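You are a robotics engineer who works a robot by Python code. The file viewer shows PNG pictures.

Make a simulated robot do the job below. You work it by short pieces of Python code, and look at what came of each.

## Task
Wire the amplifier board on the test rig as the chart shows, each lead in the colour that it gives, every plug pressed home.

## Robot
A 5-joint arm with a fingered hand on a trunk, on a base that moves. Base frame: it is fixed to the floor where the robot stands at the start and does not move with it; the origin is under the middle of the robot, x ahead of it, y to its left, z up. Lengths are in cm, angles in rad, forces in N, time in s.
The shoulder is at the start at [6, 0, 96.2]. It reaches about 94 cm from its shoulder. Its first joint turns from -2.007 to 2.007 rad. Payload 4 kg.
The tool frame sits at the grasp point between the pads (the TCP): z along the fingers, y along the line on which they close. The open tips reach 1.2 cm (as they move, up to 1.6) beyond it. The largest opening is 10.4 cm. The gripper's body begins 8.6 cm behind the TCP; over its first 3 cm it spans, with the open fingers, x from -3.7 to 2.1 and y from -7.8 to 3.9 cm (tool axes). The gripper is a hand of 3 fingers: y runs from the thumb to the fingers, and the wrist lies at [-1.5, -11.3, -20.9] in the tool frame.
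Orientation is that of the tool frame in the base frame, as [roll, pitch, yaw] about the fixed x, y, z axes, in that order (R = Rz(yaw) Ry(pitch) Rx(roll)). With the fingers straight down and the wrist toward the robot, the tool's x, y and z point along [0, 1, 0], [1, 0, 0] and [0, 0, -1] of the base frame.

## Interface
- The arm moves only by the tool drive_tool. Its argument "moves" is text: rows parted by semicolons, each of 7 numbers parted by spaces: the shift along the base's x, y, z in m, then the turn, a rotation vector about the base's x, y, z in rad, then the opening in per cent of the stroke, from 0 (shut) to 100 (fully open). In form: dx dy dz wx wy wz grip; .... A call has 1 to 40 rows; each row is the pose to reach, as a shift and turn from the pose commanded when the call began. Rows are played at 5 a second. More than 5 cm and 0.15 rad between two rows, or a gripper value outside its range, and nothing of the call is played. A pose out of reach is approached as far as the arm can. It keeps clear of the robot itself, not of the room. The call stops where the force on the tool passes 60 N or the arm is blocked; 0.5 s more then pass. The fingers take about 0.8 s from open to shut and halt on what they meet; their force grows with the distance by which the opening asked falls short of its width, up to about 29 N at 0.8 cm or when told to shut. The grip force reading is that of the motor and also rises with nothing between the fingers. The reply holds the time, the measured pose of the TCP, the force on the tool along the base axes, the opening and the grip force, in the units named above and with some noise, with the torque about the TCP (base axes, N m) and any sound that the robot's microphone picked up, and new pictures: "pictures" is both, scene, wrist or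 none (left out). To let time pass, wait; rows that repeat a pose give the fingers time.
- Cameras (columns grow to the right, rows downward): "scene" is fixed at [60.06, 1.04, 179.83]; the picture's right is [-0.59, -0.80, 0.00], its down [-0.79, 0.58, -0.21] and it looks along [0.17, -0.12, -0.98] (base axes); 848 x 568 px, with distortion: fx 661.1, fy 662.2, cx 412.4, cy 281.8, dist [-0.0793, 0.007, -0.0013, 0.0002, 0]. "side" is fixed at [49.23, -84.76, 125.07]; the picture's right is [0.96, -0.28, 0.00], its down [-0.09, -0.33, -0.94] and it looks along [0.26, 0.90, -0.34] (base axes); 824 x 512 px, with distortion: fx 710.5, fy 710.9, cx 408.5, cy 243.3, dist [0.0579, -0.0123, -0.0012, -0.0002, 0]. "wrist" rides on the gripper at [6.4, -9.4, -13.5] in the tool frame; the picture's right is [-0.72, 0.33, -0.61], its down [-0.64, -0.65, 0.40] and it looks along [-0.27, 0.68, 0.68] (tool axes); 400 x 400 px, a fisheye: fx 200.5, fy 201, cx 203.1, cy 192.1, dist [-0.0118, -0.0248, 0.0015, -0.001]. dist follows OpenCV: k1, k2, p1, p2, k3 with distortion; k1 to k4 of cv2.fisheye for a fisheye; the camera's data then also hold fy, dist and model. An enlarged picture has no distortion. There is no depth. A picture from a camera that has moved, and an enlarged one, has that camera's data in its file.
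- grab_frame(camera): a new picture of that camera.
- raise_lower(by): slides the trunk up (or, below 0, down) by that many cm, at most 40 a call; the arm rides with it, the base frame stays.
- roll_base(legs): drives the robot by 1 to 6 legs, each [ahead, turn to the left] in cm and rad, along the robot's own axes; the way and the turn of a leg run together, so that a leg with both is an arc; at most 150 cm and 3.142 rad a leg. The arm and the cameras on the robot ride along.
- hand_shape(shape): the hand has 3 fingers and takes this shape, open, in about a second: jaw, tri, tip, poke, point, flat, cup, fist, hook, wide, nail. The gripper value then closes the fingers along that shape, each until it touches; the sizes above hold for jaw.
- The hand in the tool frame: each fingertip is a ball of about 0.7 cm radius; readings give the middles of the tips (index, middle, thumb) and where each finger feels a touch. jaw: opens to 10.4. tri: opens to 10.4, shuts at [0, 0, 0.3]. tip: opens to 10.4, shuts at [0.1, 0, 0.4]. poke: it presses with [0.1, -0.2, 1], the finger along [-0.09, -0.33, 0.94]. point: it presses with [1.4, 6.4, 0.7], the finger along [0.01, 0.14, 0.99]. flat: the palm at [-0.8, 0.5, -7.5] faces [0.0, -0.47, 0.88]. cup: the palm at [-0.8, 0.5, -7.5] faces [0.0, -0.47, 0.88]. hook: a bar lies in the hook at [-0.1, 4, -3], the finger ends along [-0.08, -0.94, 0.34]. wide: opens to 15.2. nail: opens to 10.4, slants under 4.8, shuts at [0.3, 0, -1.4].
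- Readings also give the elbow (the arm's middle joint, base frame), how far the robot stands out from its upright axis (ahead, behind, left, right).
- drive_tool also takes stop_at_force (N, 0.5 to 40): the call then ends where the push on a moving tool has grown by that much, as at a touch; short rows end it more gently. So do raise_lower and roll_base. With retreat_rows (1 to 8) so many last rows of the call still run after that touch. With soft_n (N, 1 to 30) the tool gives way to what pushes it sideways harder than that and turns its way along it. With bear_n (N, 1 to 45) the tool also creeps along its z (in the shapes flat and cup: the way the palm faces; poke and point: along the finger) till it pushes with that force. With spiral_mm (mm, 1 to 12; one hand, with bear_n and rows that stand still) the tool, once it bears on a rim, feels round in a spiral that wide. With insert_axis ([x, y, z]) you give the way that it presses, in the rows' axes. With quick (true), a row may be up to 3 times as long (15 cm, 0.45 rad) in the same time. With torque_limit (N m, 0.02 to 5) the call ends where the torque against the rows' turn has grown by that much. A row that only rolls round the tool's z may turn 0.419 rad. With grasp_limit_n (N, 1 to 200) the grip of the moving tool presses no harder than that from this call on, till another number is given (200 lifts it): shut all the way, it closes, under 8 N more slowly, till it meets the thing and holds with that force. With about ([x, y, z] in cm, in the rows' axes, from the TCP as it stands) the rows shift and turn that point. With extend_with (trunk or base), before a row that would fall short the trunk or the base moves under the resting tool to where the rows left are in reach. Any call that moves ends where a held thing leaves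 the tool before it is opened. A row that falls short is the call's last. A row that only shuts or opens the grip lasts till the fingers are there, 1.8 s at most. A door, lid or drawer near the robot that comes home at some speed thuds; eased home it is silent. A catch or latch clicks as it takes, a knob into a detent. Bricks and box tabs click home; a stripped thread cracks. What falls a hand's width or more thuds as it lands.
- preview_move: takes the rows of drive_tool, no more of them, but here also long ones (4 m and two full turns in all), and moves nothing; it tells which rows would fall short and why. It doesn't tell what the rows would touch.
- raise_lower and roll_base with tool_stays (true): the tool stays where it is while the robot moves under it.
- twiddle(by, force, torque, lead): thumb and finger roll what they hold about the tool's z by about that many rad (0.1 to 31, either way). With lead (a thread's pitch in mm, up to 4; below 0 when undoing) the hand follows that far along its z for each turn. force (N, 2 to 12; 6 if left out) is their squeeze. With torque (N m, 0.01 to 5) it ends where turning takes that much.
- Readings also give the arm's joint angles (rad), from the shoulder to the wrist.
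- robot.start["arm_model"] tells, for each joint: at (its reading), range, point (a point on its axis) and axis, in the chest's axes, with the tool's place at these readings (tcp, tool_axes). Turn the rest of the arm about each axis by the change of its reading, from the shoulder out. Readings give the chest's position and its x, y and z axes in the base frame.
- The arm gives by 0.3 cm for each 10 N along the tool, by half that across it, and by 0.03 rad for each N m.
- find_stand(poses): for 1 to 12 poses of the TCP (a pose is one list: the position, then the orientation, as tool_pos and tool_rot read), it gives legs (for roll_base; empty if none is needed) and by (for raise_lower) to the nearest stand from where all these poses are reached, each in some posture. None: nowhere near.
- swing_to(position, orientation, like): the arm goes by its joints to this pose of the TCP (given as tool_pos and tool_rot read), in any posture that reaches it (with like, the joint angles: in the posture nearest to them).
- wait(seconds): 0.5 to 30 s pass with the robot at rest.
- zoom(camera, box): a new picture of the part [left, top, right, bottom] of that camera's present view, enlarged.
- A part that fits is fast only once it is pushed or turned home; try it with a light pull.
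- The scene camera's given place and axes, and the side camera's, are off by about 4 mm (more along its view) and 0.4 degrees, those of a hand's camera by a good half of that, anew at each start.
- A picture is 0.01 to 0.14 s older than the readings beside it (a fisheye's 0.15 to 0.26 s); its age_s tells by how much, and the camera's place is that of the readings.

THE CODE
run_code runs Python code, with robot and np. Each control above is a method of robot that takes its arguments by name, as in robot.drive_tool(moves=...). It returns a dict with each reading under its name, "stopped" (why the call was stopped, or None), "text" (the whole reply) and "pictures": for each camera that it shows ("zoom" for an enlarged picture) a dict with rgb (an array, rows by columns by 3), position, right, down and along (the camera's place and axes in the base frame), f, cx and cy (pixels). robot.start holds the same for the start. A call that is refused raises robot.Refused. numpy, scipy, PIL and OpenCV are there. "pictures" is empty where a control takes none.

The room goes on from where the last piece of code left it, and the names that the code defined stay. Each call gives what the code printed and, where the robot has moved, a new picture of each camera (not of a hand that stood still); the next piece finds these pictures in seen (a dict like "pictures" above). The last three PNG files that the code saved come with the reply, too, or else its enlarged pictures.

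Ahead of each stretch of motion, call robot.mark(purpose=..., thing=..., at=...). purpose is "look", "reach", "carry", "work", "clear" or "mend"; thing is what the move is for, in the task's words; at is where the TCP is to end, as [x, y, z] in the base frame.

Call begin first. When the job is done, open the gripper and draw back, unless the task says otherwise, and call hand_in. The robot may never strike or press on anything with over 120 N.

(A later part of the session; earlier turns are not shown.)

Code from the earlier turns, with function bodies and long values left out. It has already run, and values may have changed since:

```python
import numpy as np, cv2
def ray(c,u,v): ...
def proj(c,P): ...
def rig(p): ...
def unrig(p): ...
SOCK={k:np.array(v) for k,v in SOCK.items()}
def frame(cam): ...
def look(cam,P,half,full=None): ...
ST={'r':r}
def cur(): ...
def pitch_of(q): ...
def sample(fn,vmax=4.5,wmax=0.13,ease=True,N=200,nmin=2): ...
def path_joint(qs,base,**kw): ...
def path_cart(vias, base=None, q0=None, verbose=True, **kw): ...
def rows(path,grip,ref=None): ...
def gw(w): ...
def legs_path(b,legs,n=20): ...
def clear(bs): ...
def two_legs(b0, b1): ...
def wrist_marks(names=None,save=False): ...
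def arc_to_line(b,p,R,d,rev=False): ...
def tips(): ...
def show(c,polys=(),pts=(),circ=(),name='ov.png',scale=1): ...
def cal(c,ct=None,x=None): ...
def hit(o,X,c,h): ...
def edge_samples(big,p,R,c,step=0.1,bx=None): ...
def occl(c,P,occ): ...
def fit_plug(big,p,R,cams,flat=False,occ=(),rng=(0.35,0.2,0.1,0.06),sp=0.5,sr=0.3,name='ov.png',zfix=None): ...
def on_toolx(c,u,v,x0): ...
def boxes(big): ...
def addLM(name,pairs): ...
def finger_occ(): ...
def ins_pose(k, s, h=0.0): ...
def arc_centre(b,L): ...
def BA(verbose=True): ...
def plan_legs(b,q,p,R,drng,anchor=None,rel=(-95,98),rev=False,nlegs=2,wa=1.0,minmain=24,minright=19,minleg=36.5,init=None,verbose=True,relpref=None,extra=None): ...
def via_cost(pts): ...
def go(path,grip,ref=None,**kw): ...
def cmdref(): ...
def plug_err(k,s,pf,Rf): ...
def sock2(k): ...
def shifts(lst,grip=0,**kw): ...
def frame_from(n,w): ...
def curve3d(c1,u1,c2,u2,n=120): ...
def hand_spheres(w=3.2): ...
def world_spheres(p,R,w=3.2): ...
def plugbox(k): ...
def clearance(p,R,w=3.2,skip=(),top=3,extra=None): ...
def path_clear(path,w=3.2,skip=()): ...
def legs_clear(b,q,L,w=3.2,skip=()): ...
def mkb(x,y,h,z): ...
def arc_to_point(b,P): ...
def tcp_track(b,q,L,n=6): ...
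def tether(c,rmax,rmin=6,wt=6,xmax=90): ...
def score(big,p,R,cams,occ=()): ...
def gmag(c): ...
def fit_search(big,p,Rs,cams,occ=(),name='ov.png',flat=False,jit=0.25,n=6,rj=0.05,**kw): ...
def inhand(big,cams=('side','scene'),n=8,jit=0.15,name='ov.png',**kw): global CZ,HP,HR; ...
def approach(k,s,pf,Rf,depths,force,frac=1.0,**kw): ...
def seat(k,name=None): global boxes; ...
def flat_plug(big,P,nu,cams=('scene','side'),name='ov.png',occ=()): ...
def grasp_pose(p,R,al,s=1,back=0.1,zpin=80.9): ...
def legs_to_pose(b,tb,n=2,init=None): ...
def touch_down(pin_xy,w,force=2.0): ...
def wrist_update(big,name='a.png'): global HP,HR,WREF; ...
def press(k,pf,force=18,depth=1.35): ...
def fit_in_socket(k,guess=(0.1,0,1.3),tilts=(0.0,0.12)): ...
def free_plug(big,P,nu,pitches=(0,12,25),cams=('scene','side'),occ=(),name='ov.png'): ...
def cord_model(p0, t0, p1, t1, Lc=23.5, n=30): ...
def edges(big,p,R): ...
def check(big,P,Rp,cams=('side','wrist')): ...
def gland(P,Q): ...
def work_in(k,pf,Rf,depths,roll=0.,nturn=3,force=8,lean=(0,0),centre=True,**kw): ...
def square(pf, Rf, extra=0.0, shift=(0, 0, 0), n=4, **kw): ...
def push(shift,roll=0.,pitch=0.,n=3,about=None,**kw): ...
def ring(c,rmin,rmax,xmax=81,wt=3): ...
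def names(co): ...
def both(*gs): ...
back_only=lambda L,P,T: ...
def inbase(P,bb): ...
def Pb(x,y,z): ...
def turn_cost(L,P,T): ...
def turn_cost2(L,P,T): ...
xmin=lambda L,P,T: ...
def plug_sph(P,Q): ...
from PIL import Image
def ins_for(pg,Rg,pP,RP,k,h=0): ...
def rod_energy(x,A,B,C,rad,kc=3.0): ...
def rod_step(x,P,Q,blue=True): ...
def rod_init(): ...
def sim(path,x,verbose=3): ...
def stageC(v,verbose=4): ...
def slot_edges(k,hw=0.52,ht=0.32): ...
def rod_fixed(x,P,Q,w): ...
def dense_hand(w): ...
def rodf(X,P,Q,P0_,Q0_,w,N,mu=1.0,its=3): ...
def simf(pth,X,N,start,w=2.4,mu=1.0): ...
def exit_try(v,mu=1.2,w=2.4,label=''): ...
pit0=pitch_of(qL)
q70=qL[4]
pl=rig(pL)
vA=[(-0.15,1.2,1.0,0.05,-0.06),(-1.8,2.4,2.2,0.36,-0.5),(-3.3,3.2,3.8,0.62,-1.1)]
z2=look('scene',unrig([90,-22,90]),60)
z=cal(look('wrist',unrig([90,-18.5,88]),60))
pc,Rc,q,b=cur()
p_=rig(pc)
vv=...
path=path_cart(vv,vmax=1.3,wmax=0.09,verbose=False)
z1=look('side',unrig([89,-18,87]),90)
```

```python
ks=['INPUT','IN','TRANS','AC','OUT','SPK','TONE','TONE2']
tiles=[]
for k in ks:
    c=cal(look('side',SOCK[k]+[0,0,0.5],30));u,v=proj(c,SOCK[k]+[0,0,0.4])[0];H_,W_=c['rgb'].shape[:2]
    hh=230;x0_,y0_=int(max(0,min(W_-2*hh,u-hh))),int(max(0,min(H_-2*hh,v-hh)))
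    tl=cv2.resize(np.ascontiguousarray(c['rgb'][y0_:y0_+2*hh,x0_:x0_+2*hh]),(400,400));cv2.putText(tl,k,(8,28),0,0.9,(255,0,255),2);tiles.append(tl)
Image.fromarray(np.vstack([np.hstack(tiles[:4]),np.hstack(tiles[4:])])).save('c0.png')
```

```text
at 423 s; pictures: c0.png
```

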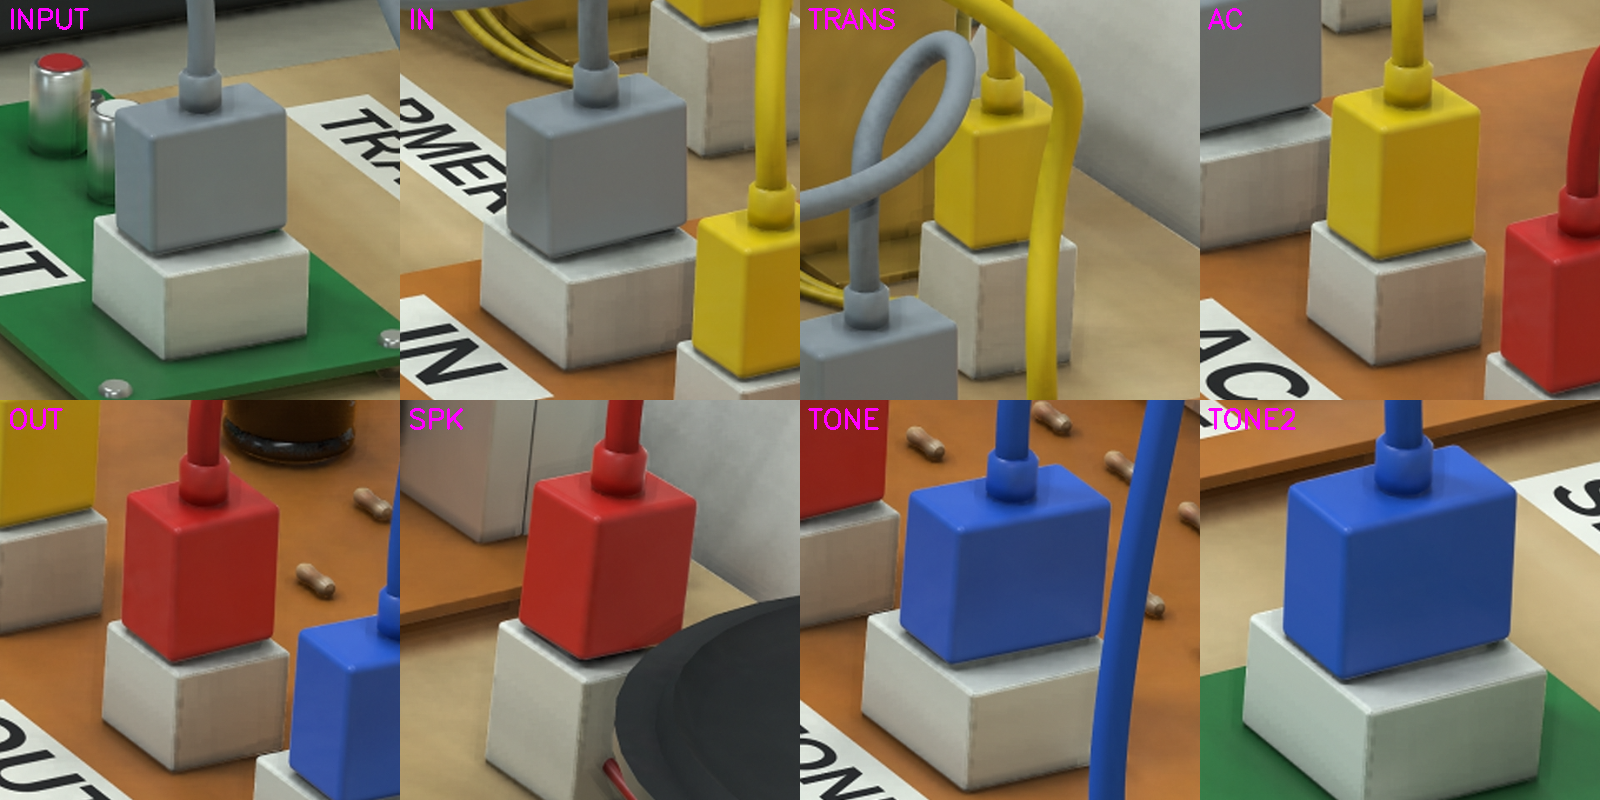

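```python
pc,Rc,q,b=cur()
pE=unrig([66,-5,102])
path=path_cart([(pE,pitch_of(q),q[4])],vmax=4.0,verbose=False);print(len(path),ST['qend'],path_clear(path[3:],10.4))
robot.mark(purpose="clear",thing="the wired test rig",at=[float(v) for v in pE])
r=go(path,[gw(2.4),gw(4),100,100])
for k in ks: seat(k)
z1=look('scene',unrig([88,-16,86]),175);Image.fromarray(z1['rgb']).save('c0.png')
```

```text
9 [-1.399  0.138  2.013  0.765 -2.037] ((7.8, 'cord yellow', 3), 0)
t 425.2 stopped None | tcp rig [ 65.976  -4.89  102.08 ] F [ 0.2  0.6 -0.1] tq [-0.03, -0.01, 0.0] w 9.16 gf 0.0 | base [  35.3   31.4 -118.2  108.1] q [-1.4    0.133  2.019  0.759 -2.033]
    fingertips: [[-0.01, 5.78, 0.2], [-0.76, -0.41, -4.68], [-0.02, -5.93, 0.07]]
    joints allow a turn about the tool's z of: [0.0, 0.0]
score 6.36 centre [84.117 -1.658 83.731] w [1.    0.019 0.009] n [ 0.01  -0.04  -0.999] u [-0.018  0.999 -0.04 ] nu -75.9 {'n': 221, 'inl': 0.86}
INPUT nose tip from slot [-0.005 -0.058 -0.866] tilt/yaw [-2.3 -0.6  1.1]
score 5.96 centre [88.124 -9.426 83.83 ] w [0.998 0.012 0.057] n [ 0.057 -0.021 -0.998] u [-0.011  1.    -0.022] nu -20.6 {'n': 216, 'inl': 0.84}
IN nose tip from slot [ 0.032  0.021 -0.766] tilt/yaw [-1.3 -3.3  0.7]
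score 6.27 centre [93.33  -3.934 83.824] w [ 0.999 -0.048  0.026] n [ 0.024 -0.04  -0.999] u [ 0.049  0.998 -0.039] nu -58.9 {'n': 185, 'inl': 0.87}
TRANS nose tip from slot [-0.011 -0.065 -0.772] tilt/yaw [-2.3 -1.4 -2.8]
score 7.48 centre [ 88.204 -13.278  83.773] w [0.999 0.052 0.008] n [ 0.007  0.012 -1.   ] u [-0.053  0.999  0.012] nu 58.3 {'n': 203, 'inl': 0.98}
AC nose tip from slot [ 0.017  0.02  -0.826] tilt/yaw [ 0.7 -0.4  3. ]
score 7.3 centre [ 88.153 -17.127  83.816] w [ 0.999 -0.009  0.04 ] n [ 0.04   0.044 -0.998] u [0.008 0.999 0.045] nu 48.1 {'n': 209, 'inl': 0.98}
OUT nose tip from slot [-0.002  0.039 -0.778] tilt/yaw [ 2.6 -2.3 -0.5]
score 7.93 centre [ 93.522 -26.366  83.79 ] w [ 0.999  0.023 -0.035] n [-0.035 -0.015 -0.999] u [-0.024  1.    -0.014] nu -156.6 {'n': 208, 'inl': 0.92}
SPK nose tip from slot [-0.011  0.007 -0.805] tilt/yaw [-0.8  2.   1.4]
score 8.66 centre [ 88.24  -20.906  83.814] w [ 1.    -0.019  0.003] n [ 0.004  0.029 -1.   ] u [0.019 0.999 0.029] nu 82.7 {'n': 228, 'inl': 0.96}
TONE nose tip from slot [ 0.014  0.05  -0.784] tilt/yaw [ 1.7 -0.2 -1.1]
score 9.48 centre [ 84.204 -28.718  83.794] w [ 0.999 -0.019  0.033] n [ 0.034  0.007 -0.999] u [0.019 1.    0.008] nu 12.1 {'n': 243, 'inl': 0.97}
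TONE2 nose tip from slot [ 0.001  0.038 -0.803] tilt/yaw [ 0.4 -1.9 -1.1]
at 435 s; pictures: scene, wrist, side, c0.png
```

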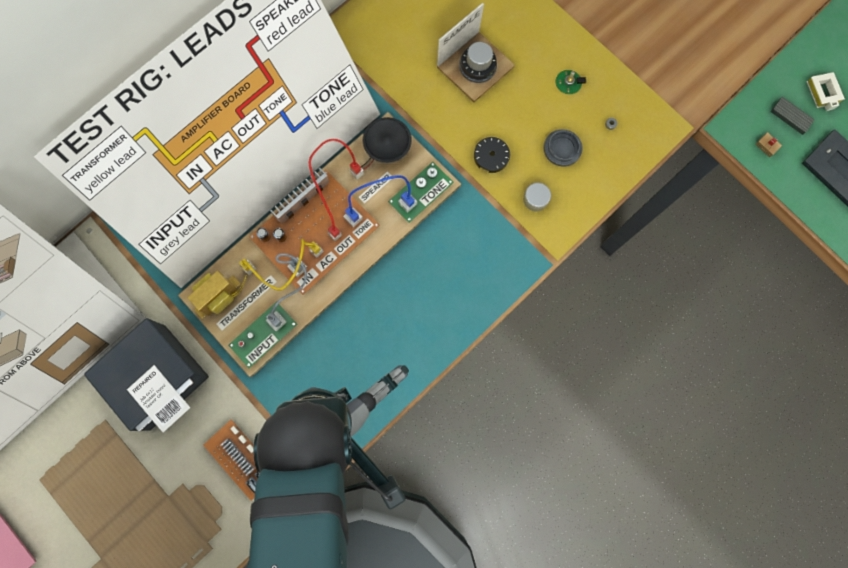

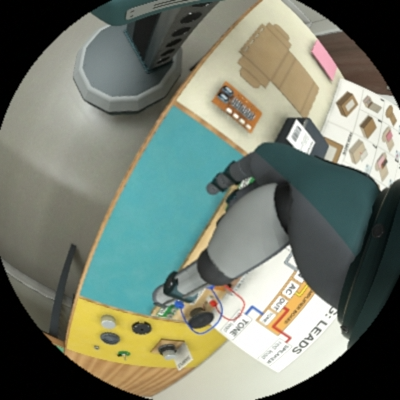

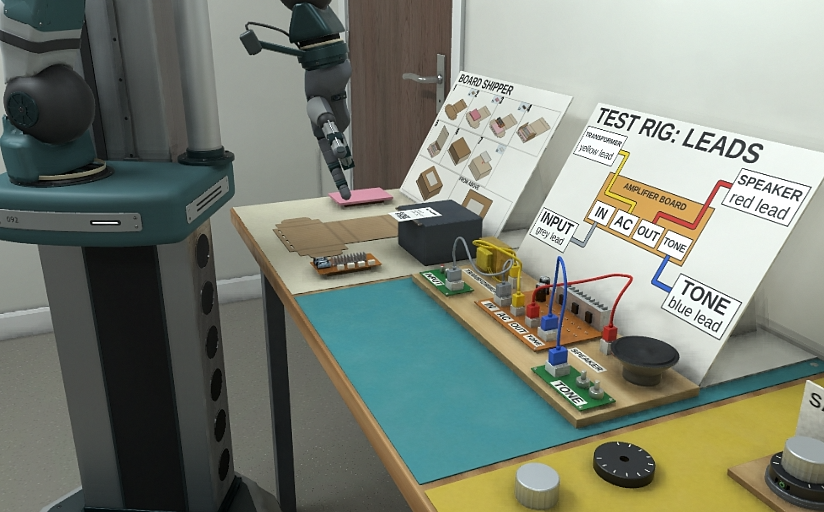

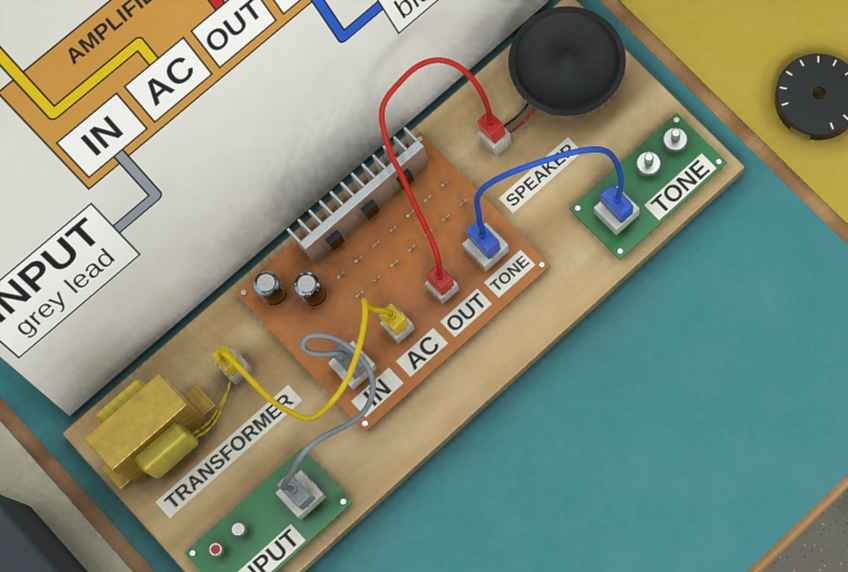

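```python
s0=robot.start['pictures'];now=frame('scene');nd=frame('side')
Image.fromarray(np.hstack([s0['scene']['rgb'],now['rgb']])).save('c0.png')
Image.fromarray(np.hstack([s0['side']['rgb'],nd['rgb']])).save('c1.png')
```

```text
at 437 s; pictures: c0.png, c1.png
```

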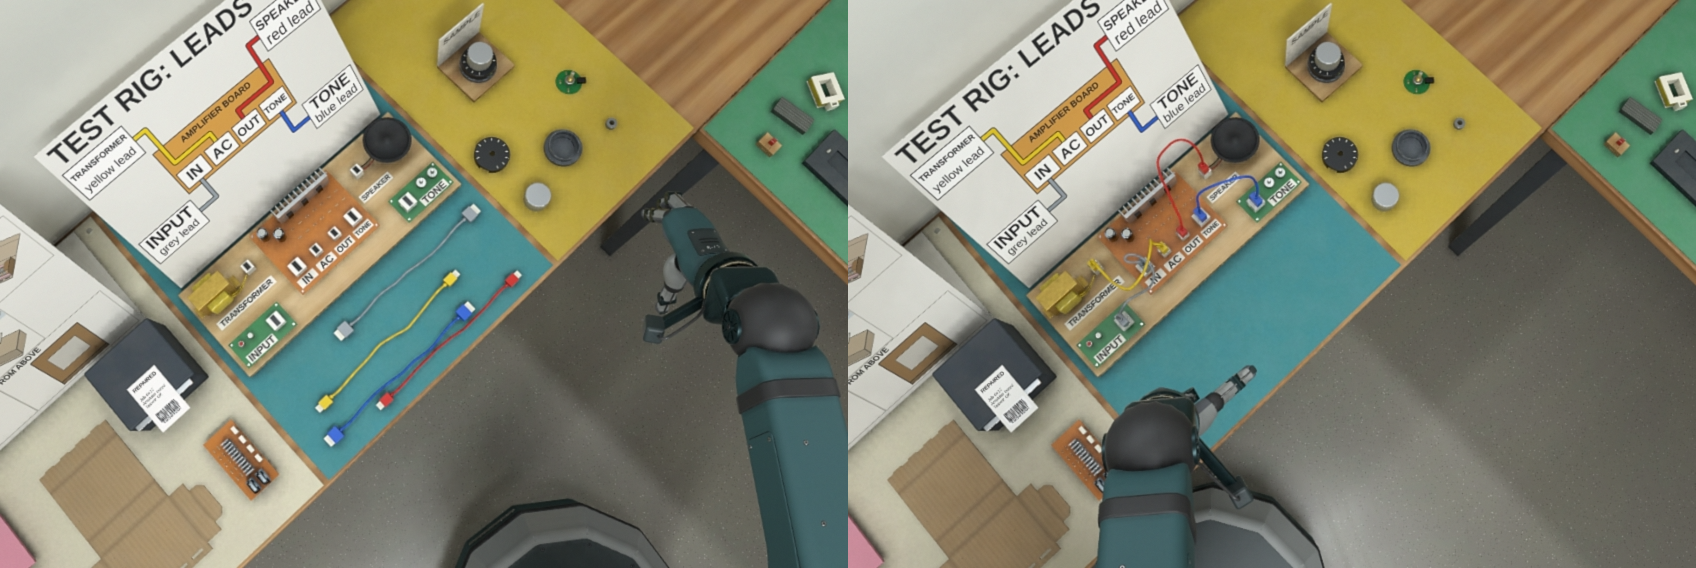

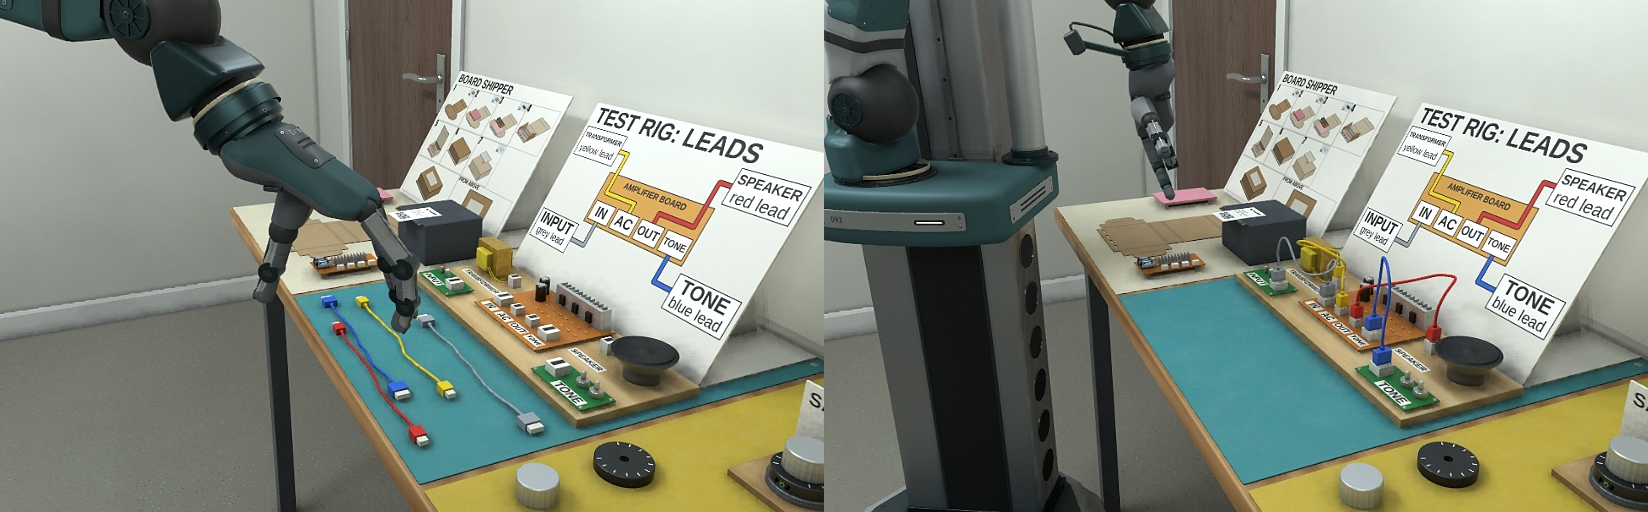

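Request:
hand_in()

```text
Handed in.
```

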